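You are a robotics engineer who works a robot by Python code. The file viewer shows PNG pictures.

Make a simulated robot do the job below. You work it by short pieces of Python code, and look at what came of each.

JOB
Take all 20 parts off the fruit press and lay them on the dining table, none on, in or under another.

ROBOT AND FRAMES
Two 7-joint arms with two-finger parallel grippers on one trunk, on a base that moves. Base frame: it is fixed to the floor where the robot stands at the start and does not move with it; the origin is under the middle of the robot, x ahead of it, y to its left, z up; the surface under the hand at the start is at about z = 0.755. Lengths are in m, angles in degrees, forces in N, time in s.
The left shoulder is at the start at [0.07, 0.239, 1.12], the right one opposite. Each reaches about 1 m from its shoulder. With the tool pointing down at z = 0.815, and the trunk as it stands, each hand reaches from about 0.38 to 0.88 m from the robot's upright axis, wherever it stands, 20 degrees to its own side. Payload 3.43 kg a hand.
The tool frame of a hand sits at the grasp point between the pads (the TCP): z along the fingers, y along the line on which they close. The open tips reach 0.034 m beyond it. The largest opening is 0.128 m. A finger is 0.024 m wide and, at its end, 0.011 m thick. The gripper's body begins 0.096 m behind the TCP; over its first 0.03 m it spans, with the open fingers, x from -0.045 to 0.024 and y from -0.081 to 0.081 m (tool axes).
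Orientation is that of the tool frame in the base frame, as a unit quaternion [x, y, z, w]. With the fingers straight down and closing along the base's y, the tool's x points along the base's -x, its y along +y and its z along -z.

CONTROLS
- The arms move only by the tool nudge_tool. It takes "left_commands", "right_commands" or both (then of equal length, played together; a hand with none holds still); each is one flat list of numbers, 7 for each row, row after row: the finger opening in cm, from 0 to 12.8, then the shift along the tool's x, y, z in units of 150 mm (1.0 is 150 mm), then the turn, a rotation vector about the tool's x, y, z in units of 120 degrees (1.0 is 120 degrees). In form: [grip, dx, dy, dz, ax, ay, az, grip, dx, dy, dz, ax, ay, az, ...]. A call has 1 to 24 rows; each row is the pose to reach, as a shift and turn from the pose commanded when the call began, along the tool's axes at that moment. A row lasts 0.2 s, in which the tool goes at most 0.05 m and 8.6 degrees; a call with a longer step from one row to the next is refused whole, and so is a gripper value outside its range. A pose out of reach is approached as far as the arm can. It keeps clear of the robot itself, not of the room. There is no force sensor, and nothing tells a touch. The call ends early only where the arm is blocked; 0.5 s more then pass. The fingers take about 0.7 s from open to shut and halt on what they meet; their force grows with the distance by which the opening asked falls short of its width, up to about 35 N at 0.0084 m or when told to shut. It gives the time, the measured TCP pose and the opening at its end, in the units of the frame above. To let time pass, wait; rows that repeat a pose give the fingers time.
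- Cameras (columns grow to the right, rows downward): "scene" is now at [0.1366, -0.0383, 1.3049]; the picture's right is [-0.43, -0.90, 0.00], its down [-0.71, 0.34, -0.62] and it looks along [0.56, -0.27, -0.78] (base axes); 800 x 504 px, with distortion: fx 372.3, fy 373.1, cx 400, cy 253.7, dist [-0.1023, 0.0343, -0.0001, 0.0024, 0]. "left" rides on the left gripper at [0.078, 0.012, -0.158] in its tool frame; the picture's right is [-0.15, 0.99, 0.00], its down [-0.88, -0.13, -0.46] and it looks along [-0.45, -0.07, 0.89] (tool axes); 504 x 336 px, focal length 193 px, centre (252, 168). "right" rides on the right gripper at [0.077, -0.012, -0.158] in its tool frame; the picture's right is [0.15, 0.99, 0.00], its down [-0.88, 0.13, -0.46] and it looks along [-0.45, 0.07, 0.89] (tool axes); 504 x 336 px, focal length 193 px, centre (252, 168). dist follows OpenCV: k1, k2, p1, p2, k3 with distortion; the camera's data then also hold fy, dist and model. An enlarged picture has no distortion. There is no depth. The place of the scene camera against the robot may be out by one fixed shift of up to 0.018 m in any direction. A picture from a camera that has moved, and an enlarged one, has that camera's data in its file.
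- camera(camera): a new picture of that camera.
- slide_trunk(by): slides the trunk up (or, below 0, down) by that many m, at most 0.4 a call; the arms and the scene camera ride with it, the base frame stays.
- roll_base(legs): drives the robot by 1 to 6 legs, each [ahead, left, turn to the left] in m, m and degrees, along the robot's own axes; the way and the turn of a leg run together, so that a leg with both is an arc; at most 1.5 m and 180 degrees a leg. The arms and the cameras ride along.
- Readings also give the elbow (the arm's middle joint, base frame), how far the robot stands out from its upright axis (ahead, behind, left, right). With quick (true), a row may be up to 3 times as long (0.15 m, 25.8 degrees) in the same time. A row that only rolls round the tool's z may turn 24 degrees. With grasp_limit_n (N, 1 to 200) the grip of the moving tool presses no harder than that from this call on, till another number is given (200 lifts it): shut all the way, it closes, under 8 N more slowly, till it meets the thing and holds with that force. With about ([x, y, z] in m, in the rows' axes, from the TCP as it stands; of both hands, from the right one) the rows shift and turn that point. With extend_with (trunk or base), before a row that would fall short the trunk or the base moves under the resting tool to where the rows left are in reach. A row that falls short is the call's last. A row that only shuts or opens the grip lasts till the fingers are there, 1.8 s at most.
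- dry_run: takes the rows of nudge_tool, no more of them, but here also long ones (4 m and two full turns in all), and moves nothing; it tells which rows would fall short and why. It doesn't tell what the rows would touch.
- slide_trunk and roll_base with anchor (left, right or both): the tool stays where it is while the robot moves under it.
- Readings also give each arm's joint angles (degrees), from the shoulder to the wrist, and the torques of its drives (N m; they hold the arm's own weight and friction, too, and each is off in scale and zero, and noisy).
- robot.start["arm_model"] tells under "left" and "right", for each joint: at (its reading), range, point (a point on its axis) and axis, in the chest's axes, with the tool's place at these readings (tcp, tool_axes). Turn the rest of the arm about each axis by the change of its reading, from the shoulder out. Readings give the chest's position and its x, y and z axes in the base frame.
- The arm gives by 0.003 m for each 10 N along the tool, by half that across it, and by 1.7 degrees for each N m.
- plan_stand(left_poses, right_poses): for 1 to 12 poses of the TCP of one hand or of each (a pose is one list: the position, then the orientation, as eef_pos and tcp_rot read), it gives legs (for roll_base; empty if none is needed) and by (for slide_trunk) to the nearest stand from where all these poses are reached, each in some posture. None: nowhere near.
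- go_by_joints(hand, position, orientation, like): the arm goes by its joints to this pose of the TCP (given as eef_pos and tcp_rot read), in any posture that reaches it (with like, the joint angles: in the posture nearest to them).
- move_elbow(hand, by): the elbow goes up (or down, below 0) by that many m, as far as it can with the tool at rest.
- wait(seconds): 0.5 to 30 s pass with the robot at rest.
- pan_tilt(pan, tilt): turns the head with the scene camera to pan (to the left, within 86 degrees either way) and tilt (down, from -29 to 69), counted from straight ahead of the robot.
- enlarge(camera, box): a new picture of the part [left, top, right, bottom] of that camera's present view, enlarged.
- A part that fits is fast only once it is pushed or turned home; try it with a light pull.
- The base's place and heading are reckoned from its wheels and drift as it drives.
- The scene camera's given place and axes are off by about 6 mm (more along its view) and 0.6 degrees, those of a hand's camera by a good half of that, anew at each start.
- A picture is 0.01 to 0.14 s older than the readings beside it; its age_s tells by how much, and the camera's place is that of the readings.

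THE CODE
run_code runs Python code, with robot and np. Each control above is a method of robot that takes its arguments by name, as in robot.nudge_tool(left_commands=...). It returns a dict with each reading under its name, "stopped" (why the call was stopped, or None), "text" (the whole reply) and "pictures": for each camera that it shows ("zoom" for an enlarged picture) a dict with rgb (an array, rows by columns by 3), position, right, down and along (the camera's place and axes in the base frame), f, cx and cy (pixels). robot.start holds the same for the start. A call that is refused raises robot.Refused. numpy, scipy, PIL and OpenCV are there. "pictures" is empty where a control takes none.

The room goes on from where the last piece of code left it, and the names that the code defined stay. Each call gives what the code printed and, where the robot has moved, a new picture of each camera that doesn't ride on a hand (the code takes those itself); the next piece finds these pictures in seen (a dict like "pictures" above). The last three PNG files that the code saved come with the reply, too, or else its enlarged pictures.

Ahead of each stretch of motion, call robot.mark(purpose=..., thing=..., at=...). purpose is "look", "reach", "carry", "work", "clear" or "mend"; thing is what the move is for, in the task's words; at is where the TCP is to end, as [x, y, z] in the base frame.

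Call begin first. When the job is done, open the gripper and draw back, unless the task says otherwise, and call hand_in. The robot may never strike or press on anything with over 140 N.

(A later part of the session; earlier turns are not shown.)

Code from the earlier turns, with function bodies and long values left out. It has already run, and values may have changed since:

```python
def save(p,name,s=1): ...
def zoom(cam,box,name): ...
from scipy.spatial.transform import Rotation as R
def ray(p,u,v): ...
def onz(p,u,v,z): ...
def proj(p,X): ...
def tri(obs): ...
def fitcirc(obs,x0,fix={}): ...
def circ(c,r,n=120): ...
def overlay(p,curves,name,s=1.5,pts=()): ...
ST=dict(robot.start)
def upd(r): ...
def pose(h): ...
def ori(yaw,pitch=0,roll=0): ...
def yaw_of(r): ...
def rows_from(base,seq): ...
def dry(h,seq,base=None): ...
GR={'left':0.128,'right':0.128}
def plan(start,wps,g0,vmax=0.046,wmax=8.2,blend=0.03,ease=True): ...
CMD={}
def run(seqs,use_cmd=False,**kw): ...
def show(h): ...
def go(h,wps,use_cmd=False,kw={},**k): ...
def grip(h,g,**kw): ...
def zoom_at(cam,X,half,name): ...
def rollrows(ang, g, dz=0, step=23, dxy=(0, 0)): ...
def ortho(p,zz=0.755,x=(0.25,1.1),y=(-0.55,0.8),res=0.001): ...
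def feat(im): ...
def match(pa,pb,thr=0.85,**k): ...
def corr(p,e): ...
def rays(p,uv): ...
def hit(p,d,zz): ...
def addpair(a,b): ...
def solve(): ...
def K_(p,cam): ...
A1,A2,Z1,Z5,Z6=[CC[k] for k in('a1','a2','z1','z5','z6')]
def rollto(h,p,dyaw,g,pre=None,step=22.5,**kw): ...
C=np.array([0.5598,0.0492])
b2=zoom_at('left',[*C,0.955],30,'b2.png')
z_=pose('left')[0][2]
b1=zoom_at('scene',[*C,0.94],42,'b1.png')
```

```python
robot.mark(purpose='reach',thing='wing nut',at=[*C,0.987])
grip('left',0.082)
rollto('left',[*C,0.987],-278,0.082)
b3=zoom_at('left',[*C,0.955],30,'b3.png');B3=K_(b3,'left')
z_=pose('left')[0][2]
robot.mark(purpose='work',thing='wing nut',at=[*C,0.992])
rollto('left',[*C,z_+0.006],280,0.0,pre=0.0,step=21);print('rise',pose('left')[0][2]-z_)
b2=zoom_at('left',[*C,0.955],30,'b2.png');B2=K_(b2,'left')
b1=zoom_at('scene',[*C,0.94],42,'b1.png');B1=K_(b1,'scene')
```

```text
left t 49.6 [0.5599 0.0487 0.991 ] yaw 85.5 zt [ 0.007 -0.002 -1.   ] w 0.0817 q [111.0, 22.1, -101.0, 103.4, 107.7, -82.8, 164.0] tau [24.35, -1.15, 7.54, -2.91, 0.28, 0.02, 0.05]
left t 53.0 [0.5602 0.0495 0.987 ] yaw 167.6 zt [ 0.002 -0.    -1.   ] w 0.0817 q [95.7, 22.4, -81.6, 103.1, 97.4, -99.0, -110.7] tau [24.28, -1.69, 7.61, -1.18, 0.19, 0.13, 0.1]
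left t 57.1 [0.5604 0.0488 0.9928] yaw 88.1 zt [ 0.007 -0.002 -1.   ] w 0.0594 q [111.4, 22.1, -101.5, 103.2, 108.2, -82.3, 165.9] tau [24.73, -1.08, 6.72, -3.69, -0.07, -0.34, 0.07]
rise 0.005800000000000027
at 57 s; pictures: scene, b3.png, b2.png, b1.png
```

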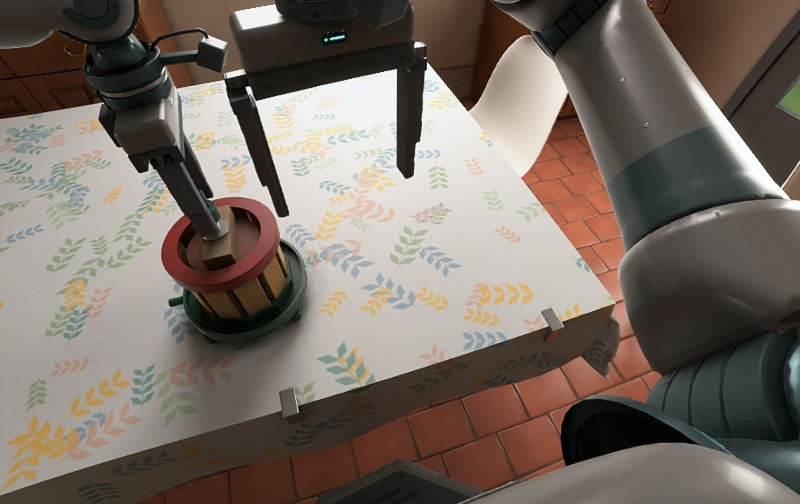

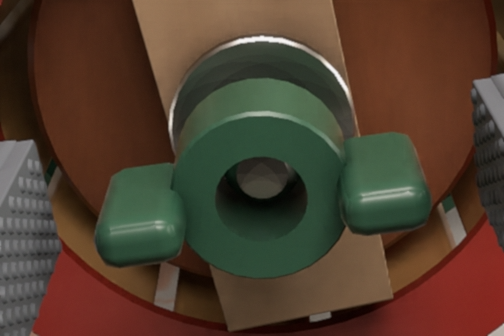

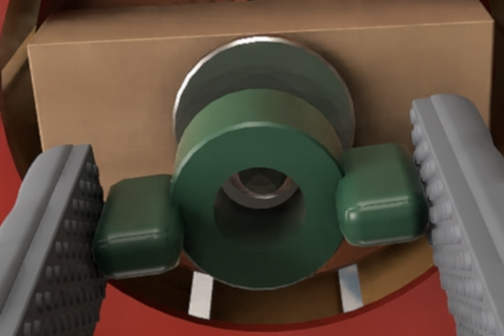

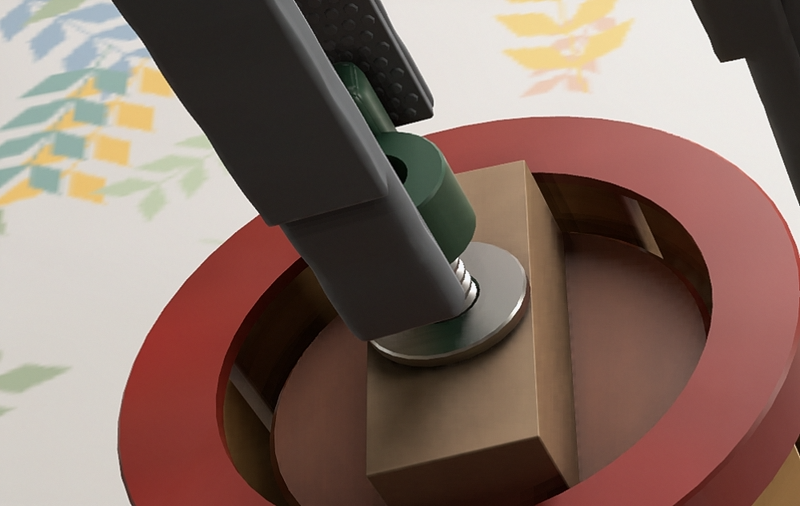

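```python
robot.mark(purpose='carry',thing='wing nut',at=[0.45,0.21,0.796])
p,_=pose('left')
go('left',[dict(p=p+[0,0,0.005],v=0.003)])
b1=zoom_at('scene',[*C,0.94],42,'b1.png');B1=K_(b1,'scene')
```

```text
left t 57.9 [0.561  0.0491 0.9966] yaw 87.9 zt [ 0.004 -0.001 -1.   ] w 0.0594 q [111.7, 22.0, -101.3, 103.0, 108.5, -82.8, 165.7] tau [25.09, -1.07, 8.01, -3.76, 0.36, -0.01, 0.02]
at 58 s; pictures: scene, b1.png
```

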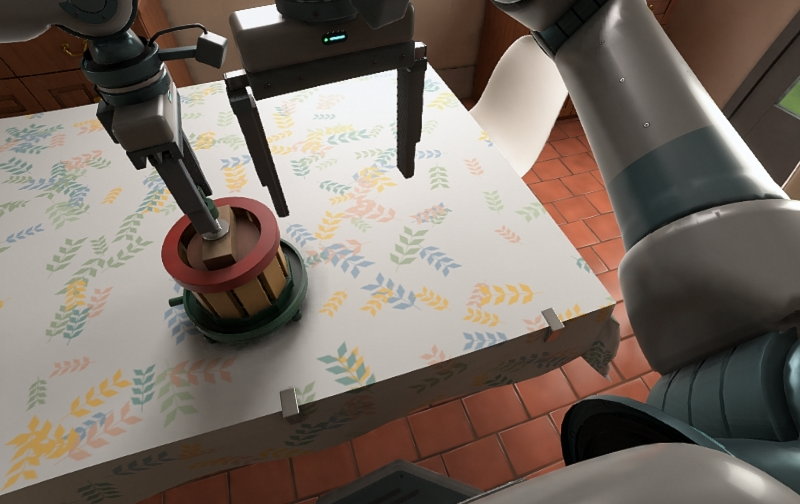

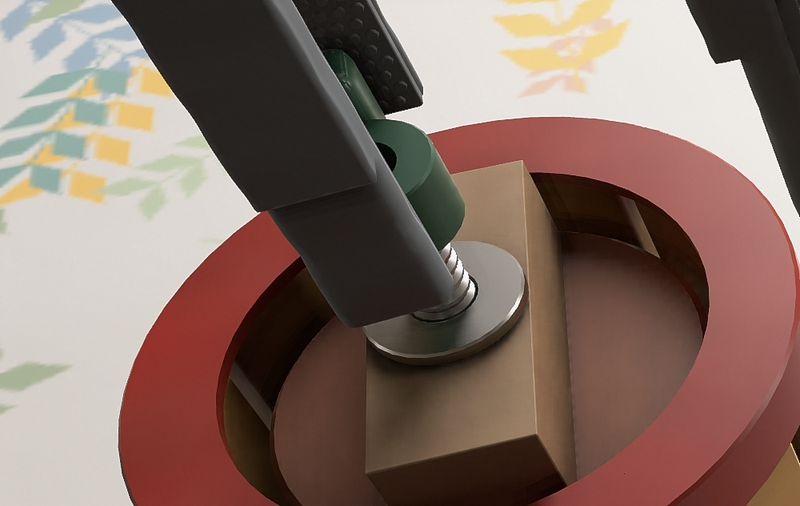

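```python
p,_=pose('left')
cur=[circ([0.5604,0.049,0.9565],0.0165),circ([0.5604,0.049,0.976],0.0165),circ([0.5598,0.0488,0.929],0.020),circ([0.5598,0.0488,0.925],0.020)]
b1=zoom_at('scene',[*C,0.945],32,'b1.png');B1=K_(b1,'scene')
overlay(B1,cur,'o1.png',1.5,pts=[[0.5083,0.0361,0.925],[0.5138,0.0754,0.925],[0.6069,0.0237,0.925]])
```

```text
at 58 s; pictures: b1.png, o1.png
```

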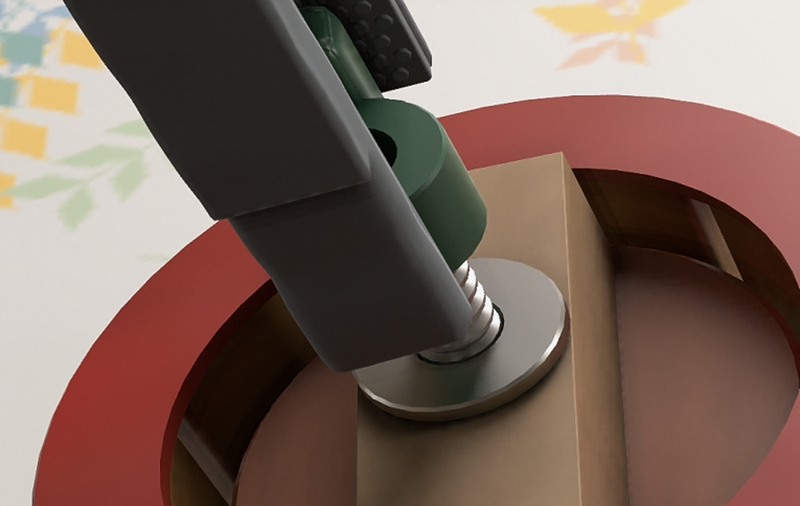

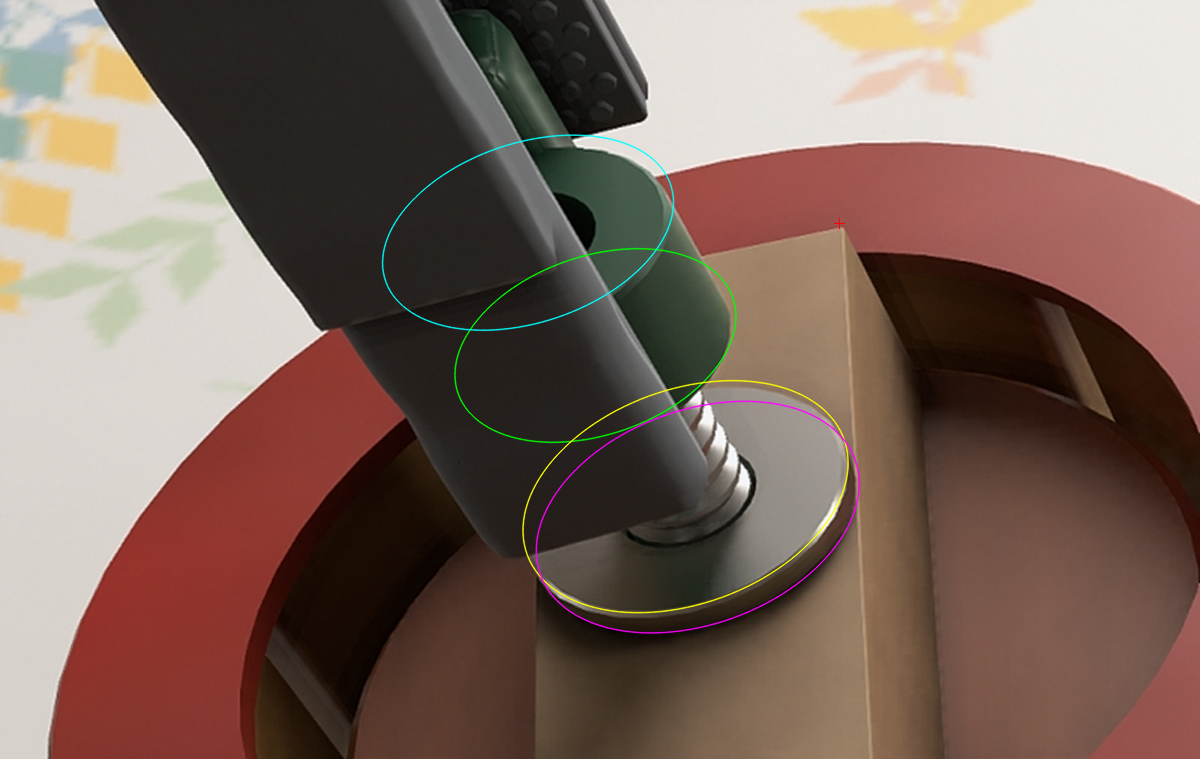

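```python
TZ=0.755
p,_=pose('left');T=np.array([0.45,0.24])
go('left',[dict(p=[p[0],p[1],1.025],v=0.03,b=0.015),dict(p=[*T,1.0],r=ori(20),b=0.07),dict(p=[*T,0.825],r=ori(-7),b=0),dict(p=[*T,0.7958],v=0.012)])
b1=zoom_at('scene',[*T,0.77],40,'b1.png');B1=K_(b1,'scene')
b2=zoom_at('left',[*T,0.77],40,'b2.png');B2=K_(b2,'left')
```

```text
left t 62.2 [0.4489 0.2405 0.7975] yaw -6.9 zt [-0.002 -0.004 -1.   ] w 0.0594 q [89.3, 52.3, -104.4, 131.4, 79.5, -79.0, 73.3] tau [18.44, -1.73, 6.61, 0.5, 0.18, 0.07, 0.1]
at 62 s; pictures: scene, b1.png, b2.png
```

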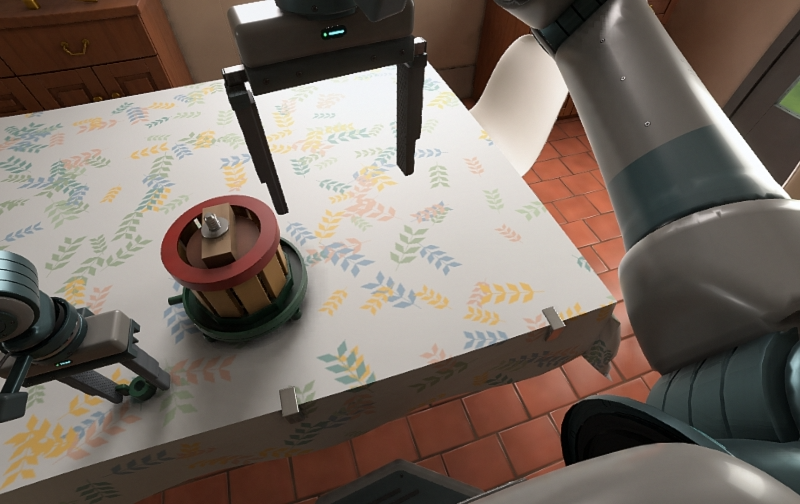

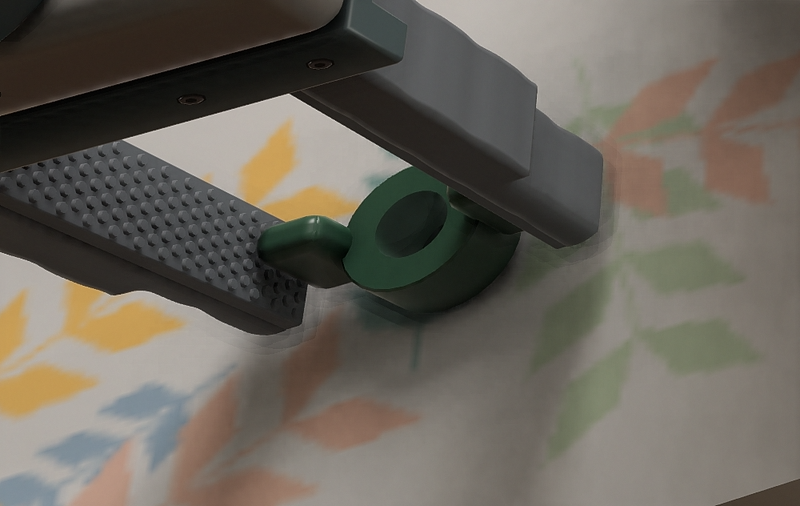

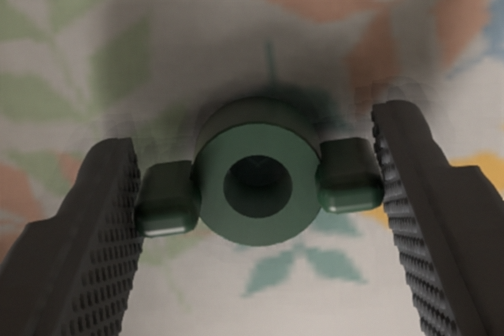

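```python
def fuse(h,k=0.45):
    p,r=pose(h)
    if h not in CMD: CMD[h]=(p,r);return
    pc,rc=CMD[h];d=p-pc
    if np.linalg.norm(d)>0.004: print('  [dev]',h,d)
    CMD[h]=(pc+k*d,rc*R.from_rotvec(k*(rc.inv()*r).as_rotvec()))
def mv(h,wps,free=True,kw={},pre=None,**k):
    if h not in CMD: fuse(h)
    seq=plan(CMD[h],wps,GR[h] if pre is None else pre,**k)
    if pre is not None: seq=[(CMD[h][0],CMD[h][1],pre)]+seq
    r=run({h:seq},True,**kw);show(h);print('   off',(pose(h)[0]-CMD[h][0]).round(4),'rows',len(seq))
    if free: fuse(h)
    return r
fuse('left')
robot.mark(purpose='clear',thing='wing nut',at=[*T,0.83])
grip('left',0.075)
b3=zoom_at('scene',[*T,0.77],40,'b3.png')
C=np.array([0.5600,0.0490])
robot.mark(purpose='reach',thing='washer',at=[*C,0.9595])
mv('left',[dict(p=[*T,0.86],b=0.03),dict(p=[0.47,0.2,1.03],r=ori(-50),b=0.06),dict(p=[*C,1.02],r=ori(-90),g=0.052,b=0.02),dict(p=[*C,0.968],r=ori(-97),v=0.025)])
b1=zoom_at('scene',[*C,0.93],32,'b1.png');B1=K_(b1,'scene')
b2=zoom_at('left',[*C,0.93],30,'b2.png');B2=K_(b2,'left')
```

```text
left t 62.8 [0.4488 0.2402 0.7973] yaw -7.2 zt [-0.    -0.004 -1.   ] w 0.0756 q [89.3, 52.2, -104.4, 131.3, 79.5, -78.9, 72.8] tau [17.93, -1.62, 6.04, 0.38, 0.28, 0.1, 0.06]
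left t 66.7 [0.5584 0.0465 0.9677] yaw -97.1 zt [ 0.003  0.005 -1.   ] w 0.0517 q [100.0, 22.5, -89.5, 103.9, 99.6, -92.1, -15.5] tau [24.41, -1.28, 7.56, -2.1, 0.27, 0.02, 0.15]
   off [-0.0016 -0.0025 -0.0003] rows 15
at 67 s; pictures: scene, b3.png, b1.png, b2.png
```

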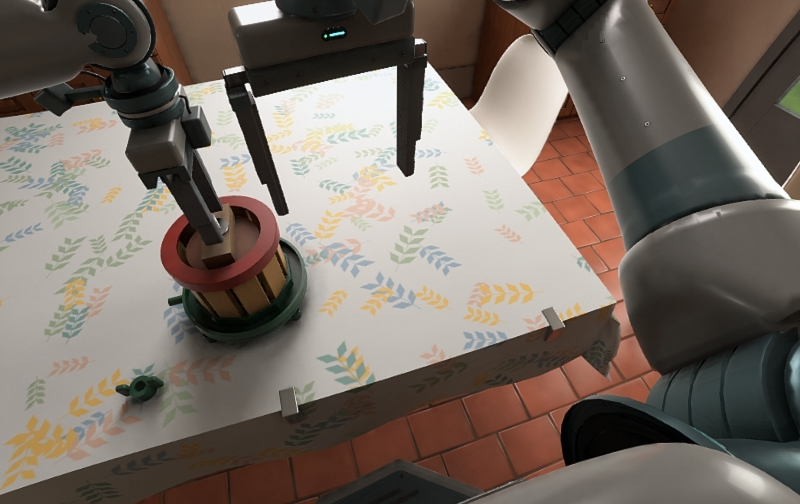

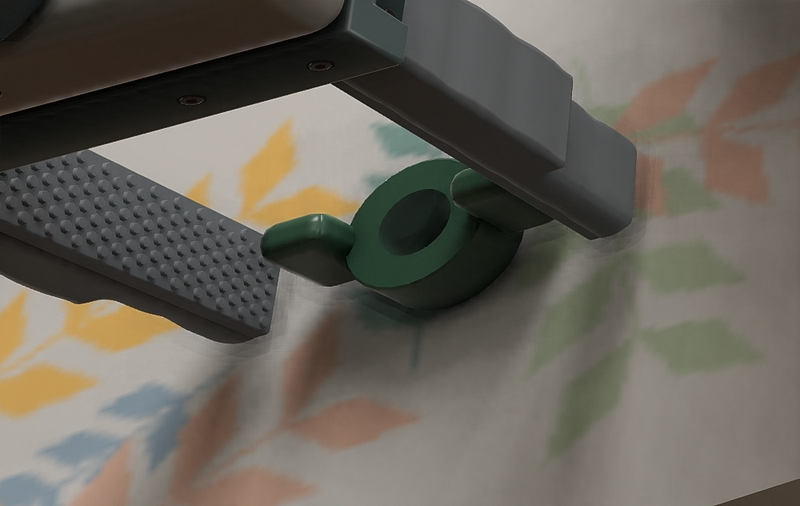

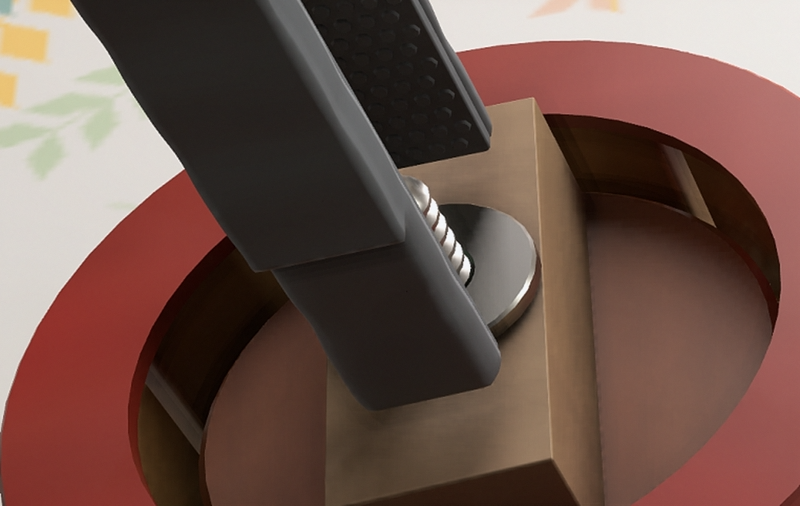

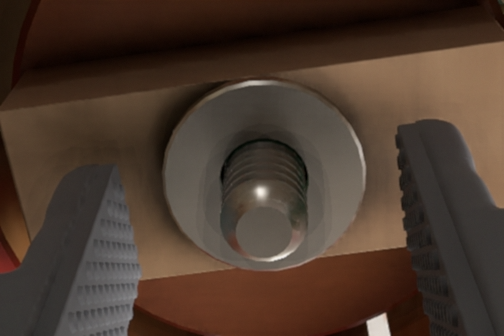

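```python
print('washer',onz(B2,265,174,0.929),'spindle top',onz(B2,263.5,232,0.954))
p,r_=pose('left');w=ST['left_width']
pts=[p+r_.apply([sx*0.012,sy*w/2,0.034]) for sx in(1,-1) for sy in(1,-1)]
cur=[circ([*C,0.929],0.02),circ([*C,0.954],0.005)]
for sy in(1,-1): cur.append(np.array([p+r_.apply([x,sy*y,zz]) for x,y,zz in[(.012,w/2,0),(.012,w/2,.034),(-.012,w/2,.034),(-.012,w/2,0),(-.012,w/2+.011,0),(-.012,w/2+.011,.034),(.012,w/2+.011,.034),(.012,w/2+.011,0)]]))
overlay(B2,cur,'o1.png',2);overlay(B1,cur,'o2.png',1.3)
```

```text
washer [0.5618 0.0496 0.929 ] spindle top [0.5613 0.0484 0.954 ]
at 67 s; pictures: o1.png, o2.png
```

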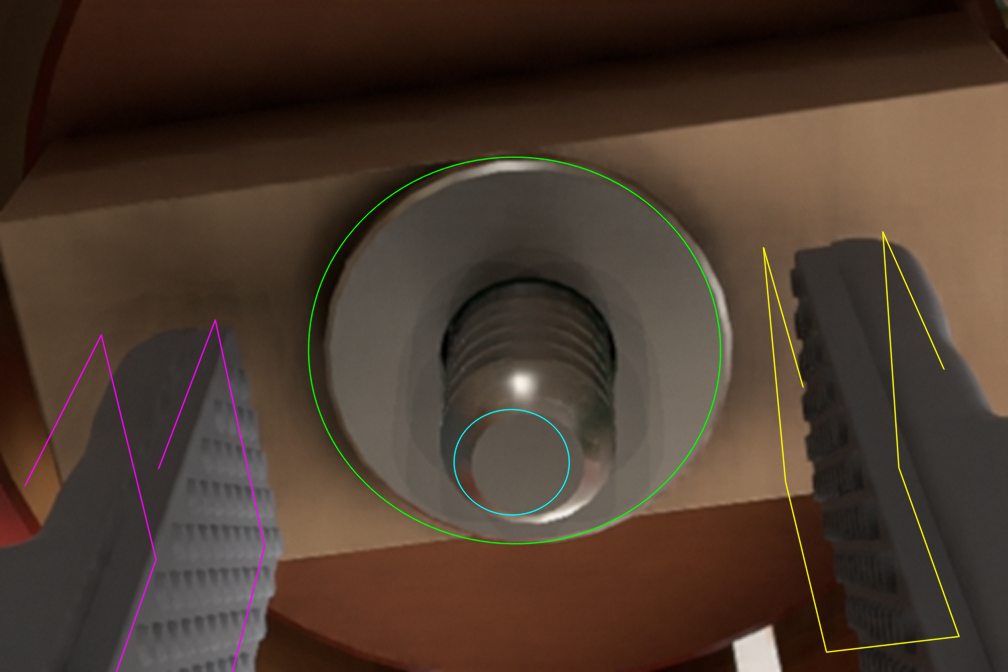

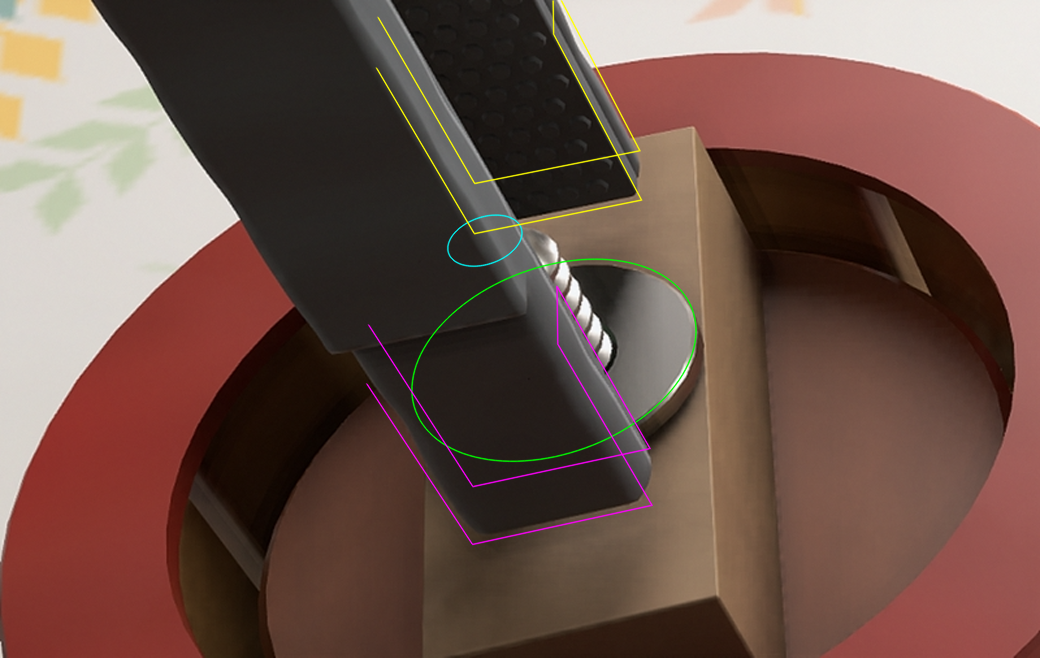

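```python
pc=CMD['left'][0]
mv('left',[dict(p=pc+[0.0004,0.0027,-0.0088],v=0.005)],free=False)
b1=zoom_at('scene',[*C,0.93],32,'b1.png');B1=K_(b1,'scene')
grip('left',0.0,grasp_limit_n=20)
b2=zoom_at('left',[*C,0.93],30,'b2.png');B2=K_(b2,'left')
b3=zoom_at('scene',[*C,0.93],32,'b3.png')
```

```text
left t 67.8 [0.558  0.0504 0.9609] yaw -97.1 zt [ 0.002  0.004 -1.   ] w 0.0517 q [99.3, 23.1, -89.8, 104.5, 98.9, -91.7, -15.6] tau [24.09, -0.89, 7.29, -1.74, 0.16, 0.09, 0.05]
   off [-0.0017 -0.0002  0.0018] rows 3
left t 68.9 [0.5583 0.0501 0.9604] yaw -97.1 zt [ 0.     0.006 -1.   ] w 0.039 q [99.3, 23.0, -89.8, 104.3, 98.9, -91.8, -15.7] tau [24.47, -1.36, 7.72, -2.16, 0.37, -0.04, 0.07]
at 69 s; pictures: scene, b1.png, b2.png, b3.png
```

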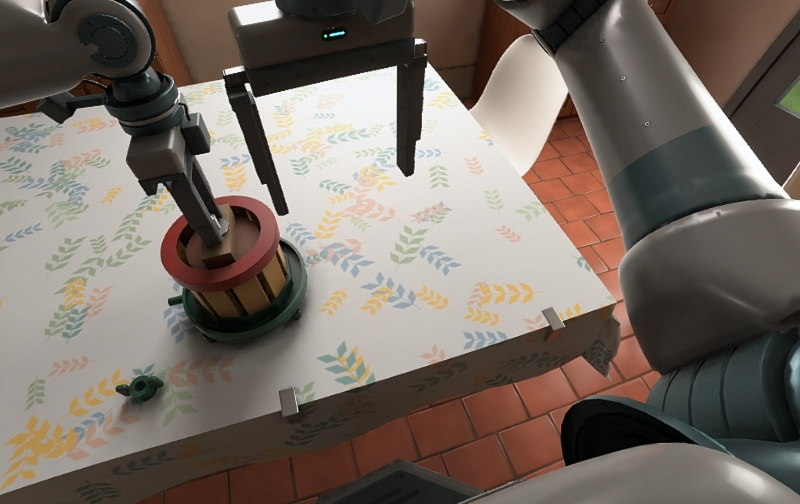

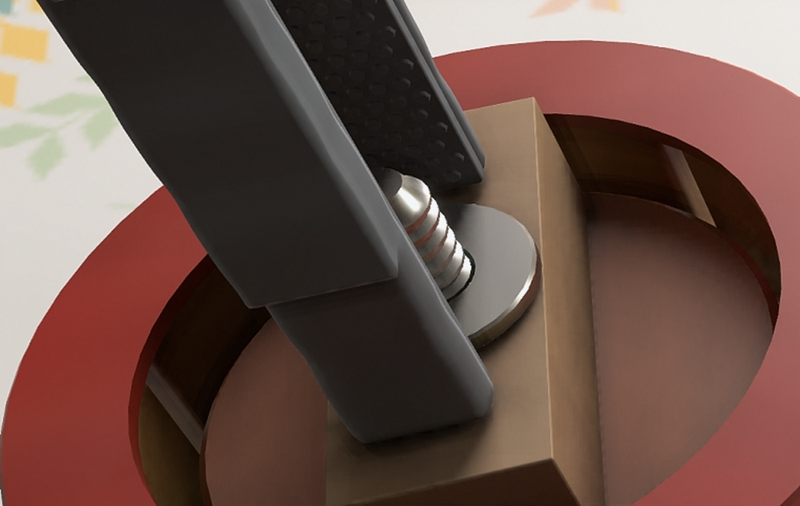

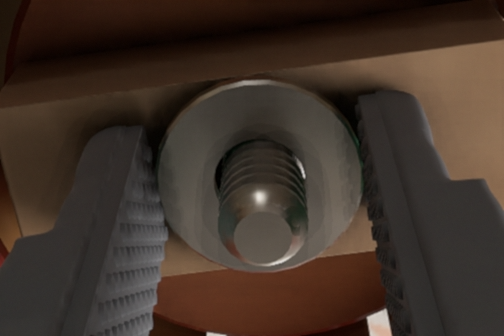

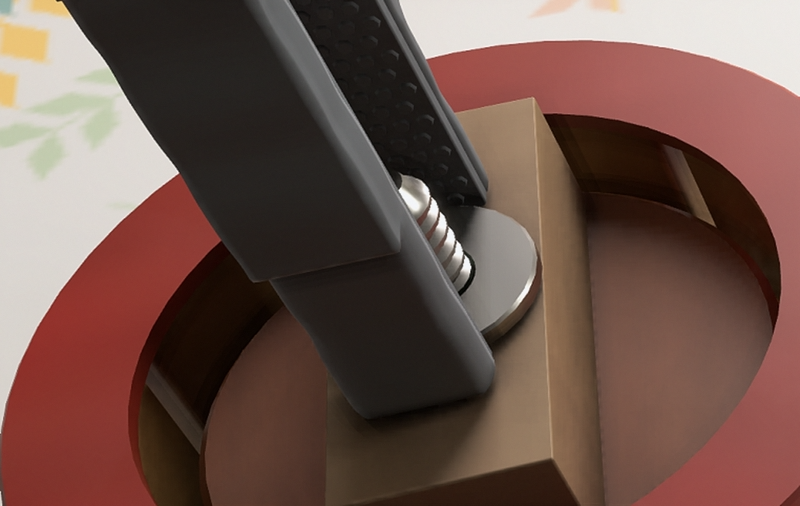

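```python
T=np.array([0.46,0.32])
robot.mark(purpose='carry',thing='washer',at=[*T,0.791])
pc=CMD['left'][0]
mv('left',[dict(p=pc+[0,0,0.045],v=0.008)])
b2=zoom_at('left',[*C,0.97],30,'b2.png');B2=K_(b2,'left')
b3=zoom_at('scene',[*C,0.955],36,'b3.png')
```

```text
left t 70.9 [0.5597 0.0517 1.0048] yaw -97.1 zt [ 0.     0.006 -1.   ] w 0.0387 q [102.5, 22.8, -87.8, 102.5, 102.6, -94.5, -16.8] tau [25.13, -1.94, 7.71, -2.26, 0.34, -0.05, 0.06]
   off [0.     0.0011 0.0007] rows 7
at 71 s; pictures: scene, b2.png, b3.png
```

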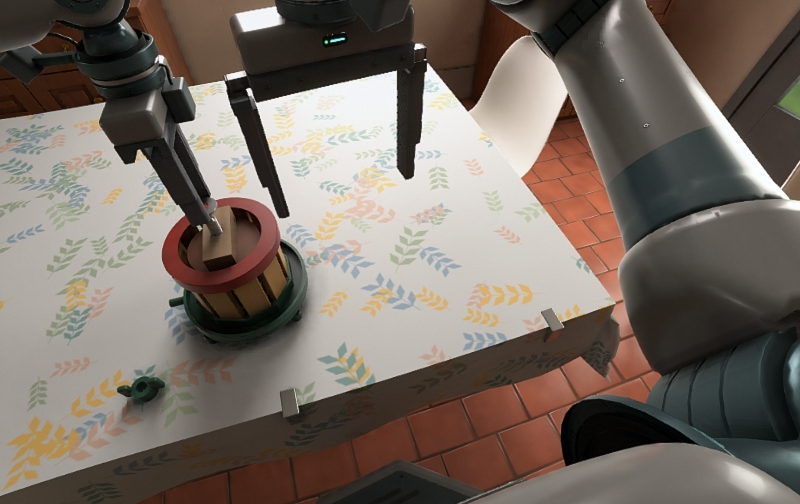

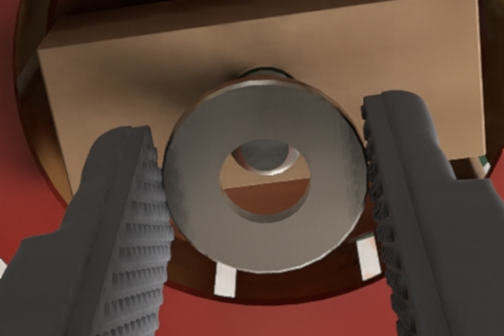

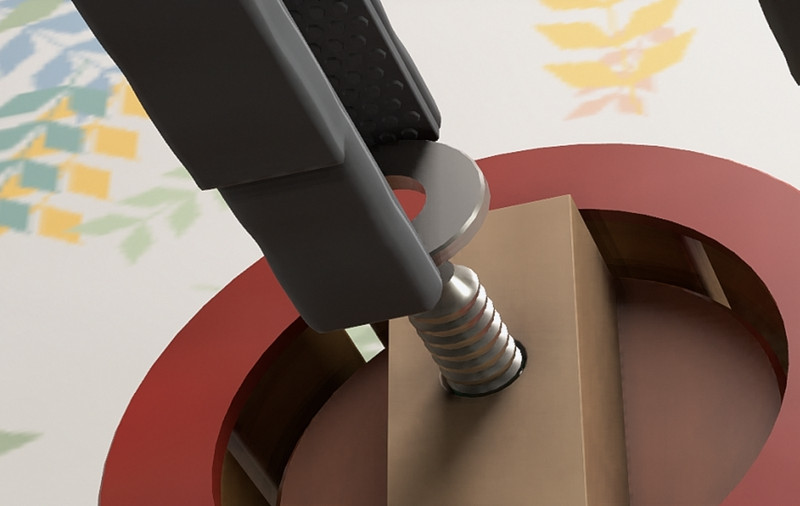

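```python
mv('left',[dict(p=[0.52,0.2,1.0],r=ori(-80),b=0.06),dict(p=[*T,0.92],r=ori(-65),b=0.06),dict(p=[*T,0.81],r=ori(-60),b=0),dict(p=[*T,0.7905],v=0.01)],free=False)
b1=zoom_at('left',[*T,0.76],30,'b1.png')
robot.mark(purpose='clear',thing='washer',at=[*T,0.83])
grip('left',0.056,grasp_limit_n=200)
b2=zoom_at('left',[*T,0.76],30,'b2.png')
robot.mark(purpose='reach',thing='wooden block',at=[*C,0.939])
mv('left',[dict(p=[*T,0.86],b=0.04),dict(p=[0.50,0.22,1.02],r=ori(-30),b=0.06),dict(p=[*C,1.02],r=ori(-7),g=0.06,b=0.02),dict(p=[*C,0.975],v=0.025)])
b3=zoom_at('left',[*C,0.92],50,'b3.png');B3=K_(b3,'left')
```

```text
left t 73.8 [0.4619 0.321  0.7892] yaw -60.3 zt [-0.003 -0.001 -1.   ] w 0.0387 q [84.4, 63.2, -99.5, 127.1, 79.2, -80.0, 4.8] tau [16.05, -0.68, 6.37, 0.45, 0.34, -0.06, 0.12]
   off [ 0.0019  0.001  -0.0013] rows 12
left t 75.1 [0.4613 0.3209 0.7885] yaw -60.3 zt [ 0.003 -0.006 -1.   ] w 0.0559 q [84.2, 63.2, -99.4, 127.3, 78.9, -79.7, 5.0] tau [16.04, -0.33, 6.21, 1.14, 0.21, -0.03, 0.09]
left t 78.8 [0.5596 0.0487 0.9741] yaw -7.3 zt [-0.002  0.    -1.   ] w 0.0596 q [103.8, 22.8, -93.7, 103.7, 102.5, -88.6, 72.9] tau [23.89, -1.11, 7.59, -2.38, 0.27, -0.04, 0.04]
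   off [-0.0004 -0.0003 -0.0009] rows 12
at 79 s; pictures: scene, b1.png, b2.png, b3.png
```

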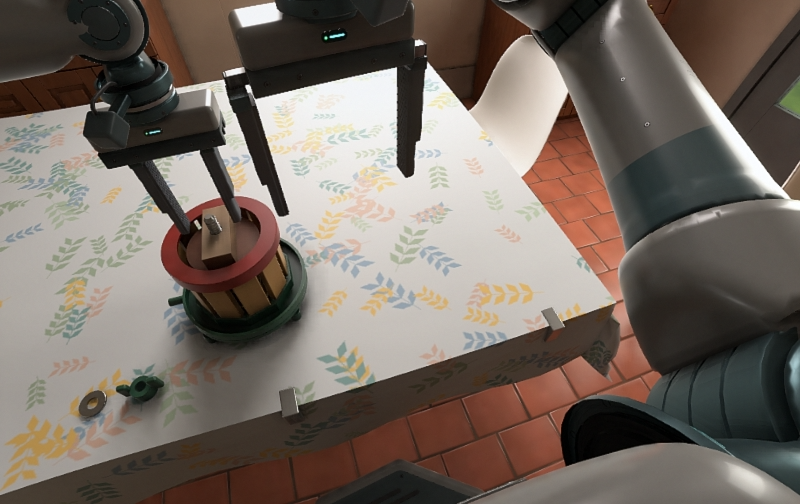

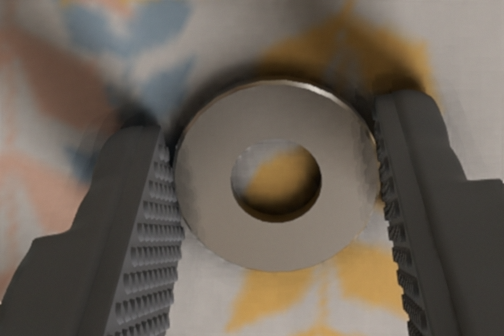

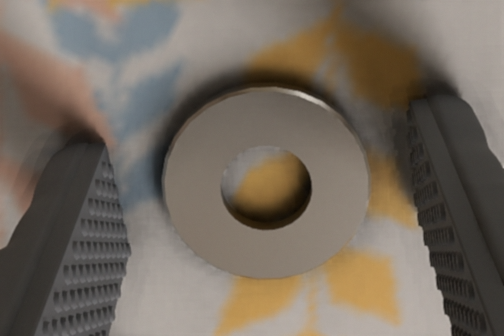

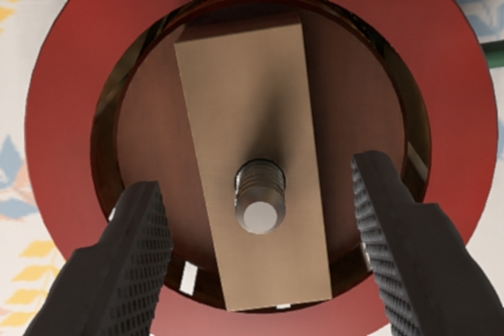

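```python
print('spindle',onz(B3,260,218,0.954))
for zz in (0.888,0.89,0.892): print(zz,onz(Z1,512,174,zz))
mv('left',[dict(p=[0.5600,0.0488,0.938],v=0.02)])
grip('left',0.0)
T=np.array([0.48,0.41])
robot.mark(purpose='carry',thing='wooden block',at=[*T,0.803])
pc=CMD['left'][0]
mv('left',[dict(p=pc+[0,0,0.085],v=0.015)])
b1=zoom_at('scene',[*C,0.93],55,'b1.png');B1=K_(b1,'scene')
```

```text
spindle [0.5606 0.0497 0.954 ]
0.888 [0.616  0.0239 0.888 ]
0.89 [0.6137 0.0235 0.89  ]
0.892 [0.6115 0.0232 0.892 ]
left t 80.0 [0.559  0.0474 0.9391] yaw -7.3 zt [-0.002  0.    -1.   ] w 0.0596 q [100.8, 22.8, -95.9, 104.8, 99.0, -85.8, 73.7] tau [24.29, -1.0, 7.53, -2.06, 0.19, 0.12, 0.05]
   off [-0.001  -0.0014  0.0011] rows 3
left t 81.0 [0.5595 0.0473 0.9388] yaw -7.1 zt [-0.002  0.    -1.   ] w 0.0397 q [100.8, 22.8, -95.9, 104.7, 99.1, -85.9, 74.0] tau [24.64, -2.18, 7.56, -1.65, 0.27, 0.08, 0.07]
left t 82.9 [0.5607 0.0481 1.0218] yaw -7.2 zt [-0.004 -0.002 -1.   ] w 0.0397 q [107.7, 22.3, -91.8, 101.3, 106.9, -91.6, 71.7] tau [24.91, -1.83, 7.16, -3.0, 0.38, 0.13, 0.08]
   off [ 0.0011 -0.0001 -0.0017] rows 7
at 83 s; pictures: scene, b1.png
```

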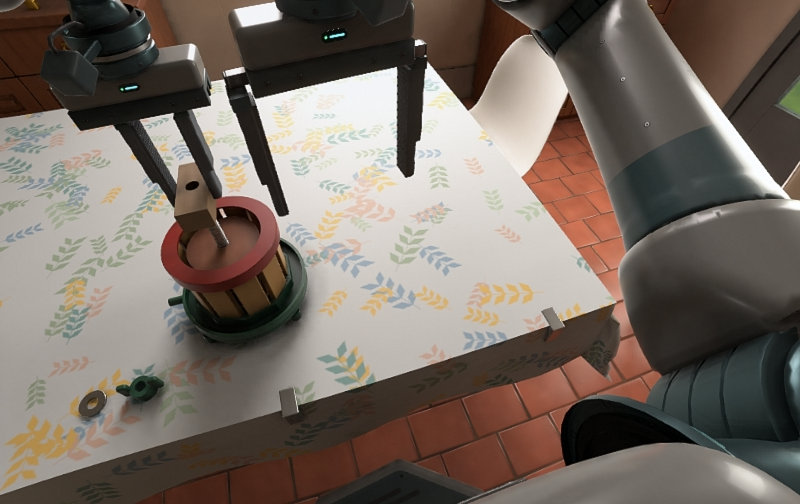

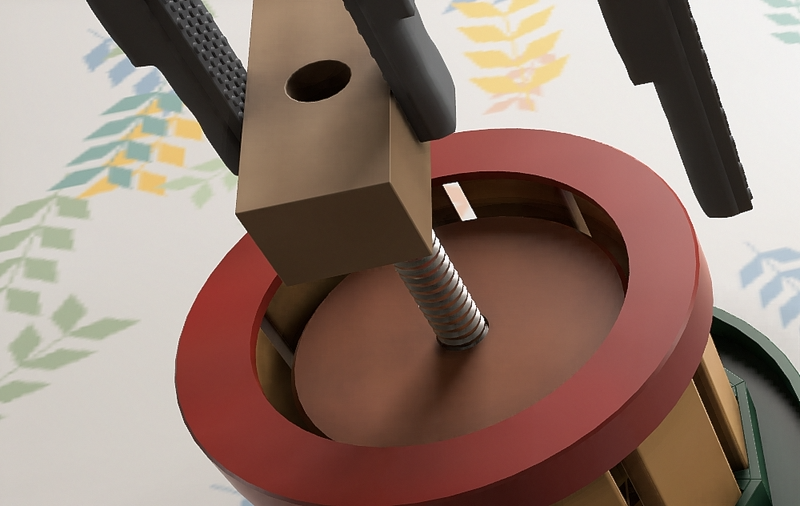

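```python
def online(p,u,v,xy):
    o,d=ray(p,u,v);t=np.dot(np.array(xy)-o[:2],d[:2])/np.dot(d[:2],d[:2]);return o+t*d
ztop=0.925+0.0835
for top,bot in[((236,213),(284,286)),((390,182),(432,256))]:
    X=onz(B1,*top,ztop);print(X,online(B1,*bot,X[:2]))
print('plate centre',online(B1,463,332,C))
cur=[circ([*C,0.893],0.056),circ([*C,0.912],0.0835),circ([*C,0.912],0.061),circ([*C,0.893],0.0835)]
overlay(B1,cur,'o1.png',1.5)
```

```text
[0.5136 0.0733 1.0085] [0.5134 0.0741 0.9791]
[0.5087 0.0342 1.0085] [0.5086 0.0345 0.9784]
plate centre [0.56   0.0491 0.8938]
at 83 s; pictures: o1.png
```

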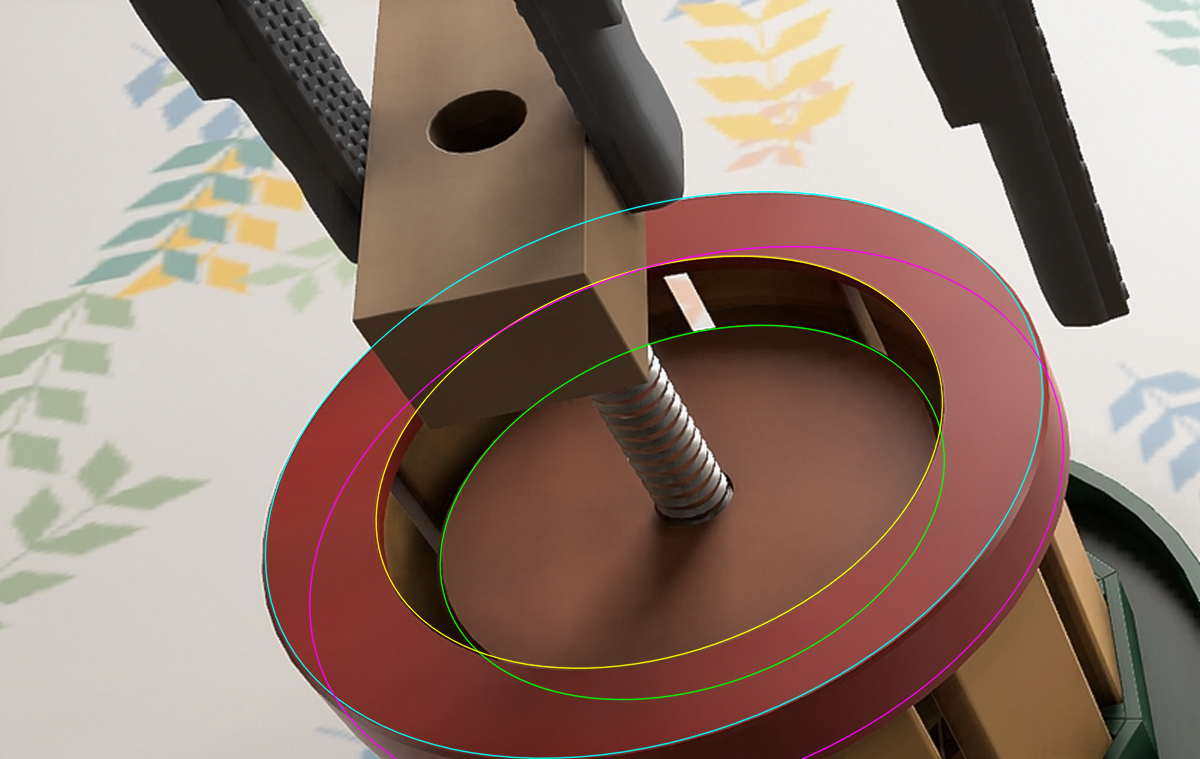

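```python
mv('left',[dict(p=[0.53,0.22,1.02],b=0.07),dict(p=[*T,0.92],b=0.06),dict(p=[*T,0.82],b=0),dict(p=[*T,0.799],v=0.011)],free=False)
robot.mark(purpose='clear',thing='wooden block',at=[0.50,0.36,0.95])
mv('left',[dict(p=[*T,0.87],b=0.03),dict(p=[0.50,0.36,0.96])],pre=0.062)
G=np.array([C[0],C[1]-0.0722])
robot.mark(purpose='reach',thing='hoop',at=[*G,0.933])
mv('right',[dict(p=[*G,1.03],r=ori(0),g=0.05,b=0.04),dict(p=[*G,0.975],g=0.042,v=0.03)])
b2=zoom_at('right',[*G,0.91],45,'b2.png');B2=K_(b2,'right')
R3=robot.camera(camera='right')['pictures']['right'];L3=robot.camera(camera='left')['pictures']['left']
p,r_=pose('right');w=ST['right_width']
def fingers(h):
    p,r_=pose(h);w=ST[h+'_width']
    return [np.array([p+r_.apply([x,sy*y,zz]) for x,y,zz in[(.012,w/2,0),(.012,w/2,.034),(-.012,w/2,.034),(-.012,w/2,0),(-.012,w/2+.011,0),(-.012,w/2+.011,.034),(.012,w/2+.011,.034),(.012,w/2+.011,0)]]) for sy in(1,-1)]
overlay(B2,[circ([*C,0.912],0.0835),circ([*C,0.912],0.061)]+fingers('right'),'o1.png',2)
save(L3,'L3.png',2)
```

```text
left t 86.0 [0.4807 0.4103 0.7988] yaw -7.0 zt [ 0.  0. -1.] w 0.0397 q [88.9, 71.5, -102.5, 119.4, 82.9, -78.4, 41.6] tau [14.51, -0.32, 6.64, 0.56, 0.29, 0.11, 0.12]
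   off [ 0.0007  0.0003 -0.0002] rows 14
left t 88.8 [0.4987 0.3607 0.9598] yaw -7.2 zt [-0.002  0.    -1.   ] w 0.0612 q [104.1, 65.1, -94.7, 119.5, 99.1, -94.1, 47.3] tau [16.15, -5.63, 7.34, -1.51, 0.27, 0.07, 0.13]
   off [-0.0013  0.0007 -0.0002] rows 6
right t 91.7 [ 0.5596 -0.0249  0.9753] yaw -0.1 zt [-0.002  0.    -1.   ] w 0.0414 q [96.2, 19.5, -83.5, 101.5, -82.7, 97.2, -97.2] tau [28.54, 1.33, 9.41, -3.29, -0.02, 0.3, -0.07]
   off [-0.0004 -0.0017  0.0003] rows 7
at 92 s; pictures: scene, b2.png, o1.png, L3.png
```

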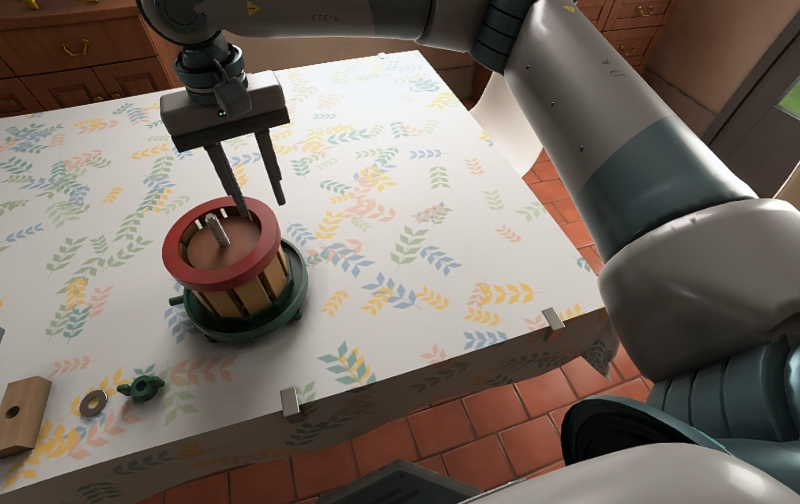

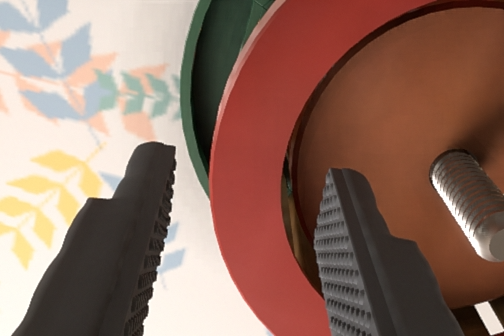

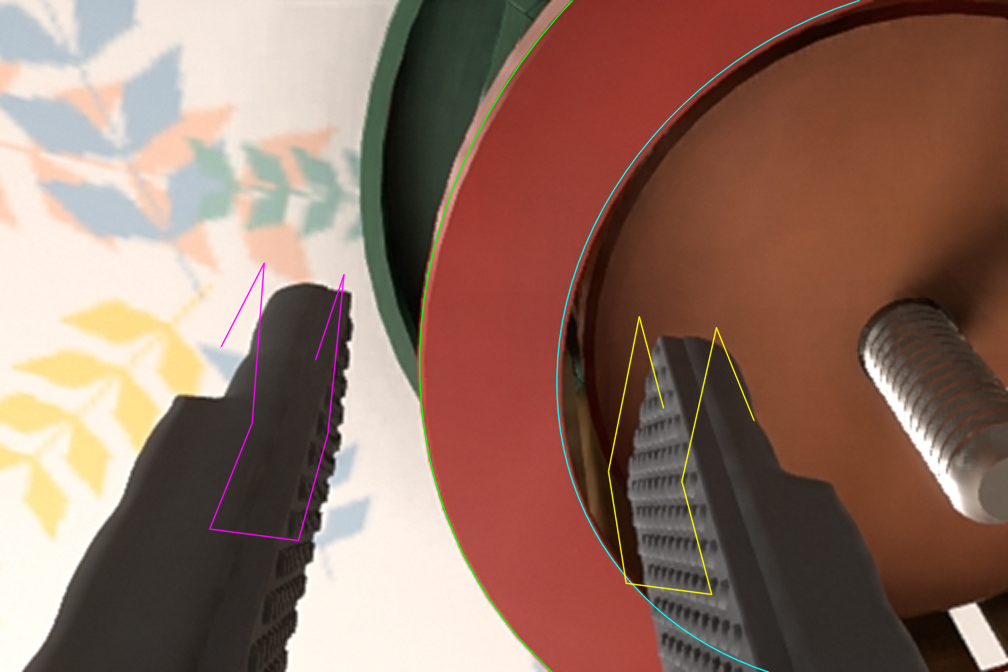

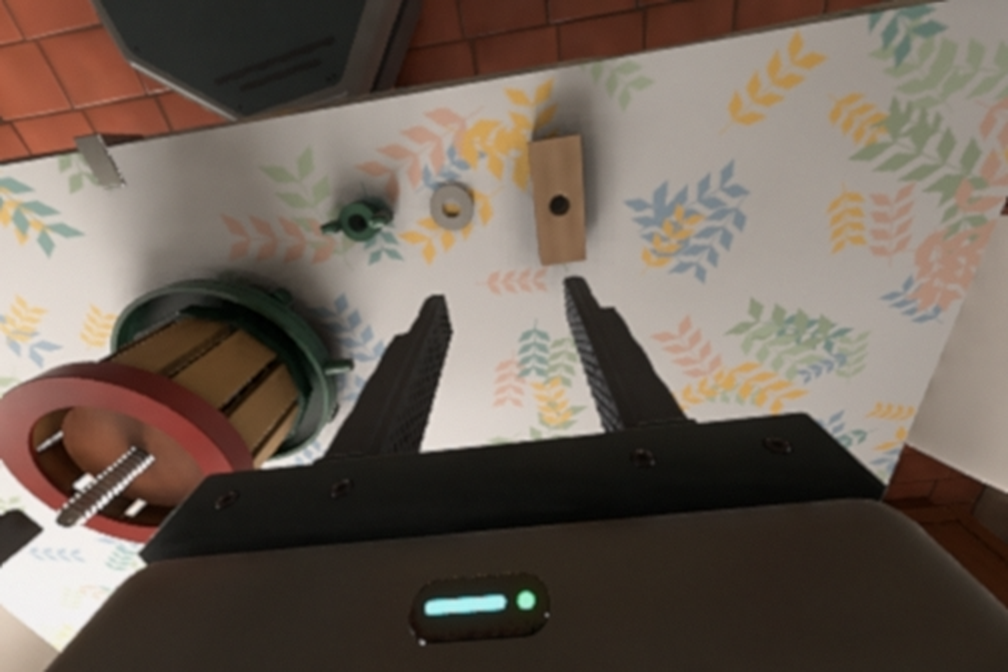

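```python
pc=CMD['right'][0]
mv('right',[dict(p=[pc[0],pc[1],0.9325],v=0.018)])
grip('right',0.0)
robot.mark(purpose='carry',thing='hoop',at=[0.47,-0.36,0.793])
pc=CMD['right'][0]
mv('right',[dict(p=pc+[0,0,0.02],v=0.005)],free=False)
b1=zoom_at('scene',[*C,0.87],85,'b1.png');B1=K_(b1,'scene')
b2=zoom_at('left',[*C,0.88],70,'b2.png');B2=K_(b2,'left')
```

```text
right t 93.0 [ 0.5575 -0.0248  0.9344] yaw -0.1 zt [-0.004 -0.004 -1.   ] w 0.0414 q [93.6, 20.0, -86.3, 103.0, -85.6, 94.1, -96.7] tau [27.45, 1.31, 9.06, -2.87, -0.19, 0.16, -0.04]
   off [-0.0023 -0.0008  0.0019] rows 4
right t 93.6 [ 0.5595 -0.0249  0.9344] yaw 0.0 zt [-0.002 -0.002 -1.   ] w 0.025 q [93.6, 20.0, -86.3, 102.9, -85.7, 94.0, -96.8] tau [27.58, 1.19, 9.5, -2.81, -0.13, 0.18, -0.01]
right t 95.4 [ 0.5596 -0.0246  0.9532] yaw -0.0 zt [ 0.    -0.008 -1.   ] w 0.025 q [95.1, 19.7, -85.4, 102.3, -84.2, 95.4, -96.8] tau [29.67, 1.31, 10.52, -3.31, -0.09, 0.08, -0.04]
   off [ 0.0008 -0.0003 -0.0002] rows 6
at 95 s; pictures: scene, b1.png, b2.png
```

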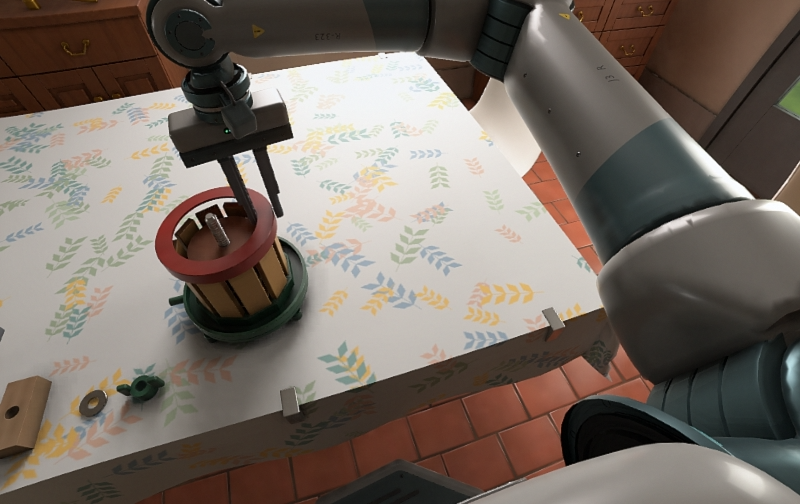

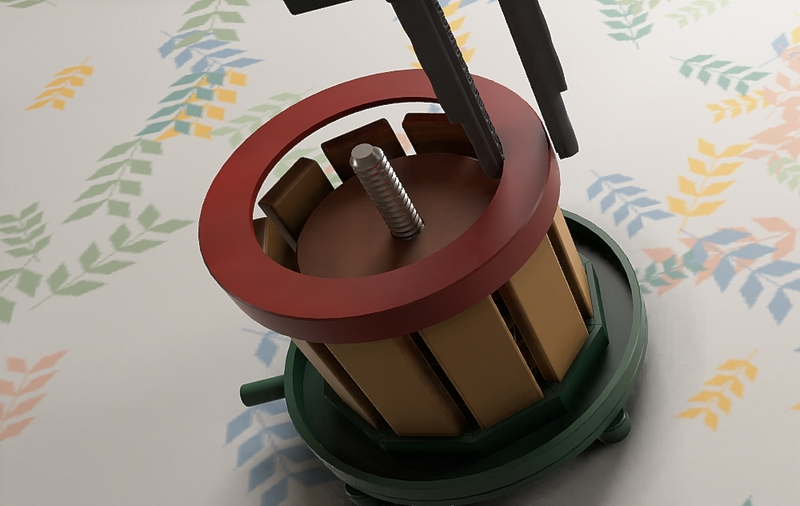

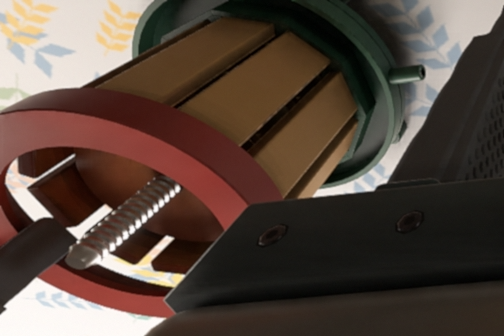

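```python
T=np.array([0.45,-0.44])
robot.mark(purpose='carry',thing='hoop',at=[*T,0.796])
pc=CMD['right'][0]
mv('right',[dict(p=[pc[0],pc[1],1.035],v=0.03,b=0.015),dict(p=[0.52,-0.22,1.03],b=0.06),dict(p=[*T,0.92],b=0.06),dict(p=[*T,0.82],b=0),dict(p=[*T,0.7965],v=0.011)],free=False)
b1=zoom_at('scene',[T[0],T[1]+0.07,0.77],70,'b1.png');B1=K_(b1,'scene')
s1=zoom_at('scene',[*C,0.90],50,'s1.png');S1=K_(s1,'scene')
s2=zoom_at('left',[*C,0.88],60,'s2.png');S2_=K_(s2,'left')
```

```text
right t 99.4 [ 0.4518 -0.4424  0.7984] yaw 0.1 zt [-0.002  0.002 -1.   ] w 0.0253 q [77.0, 77.7, -89.9, 121.7, -99.1, 80.7, -135.3] tau [13.98, 5.37, 8.46, -1.54, -0.12, -0.04, -0.12]
   off [ 0.0018 -0.0024  0.0019] rows 18
at 99 s; pictures: scene, b1.png, s1.png, s2.png
```

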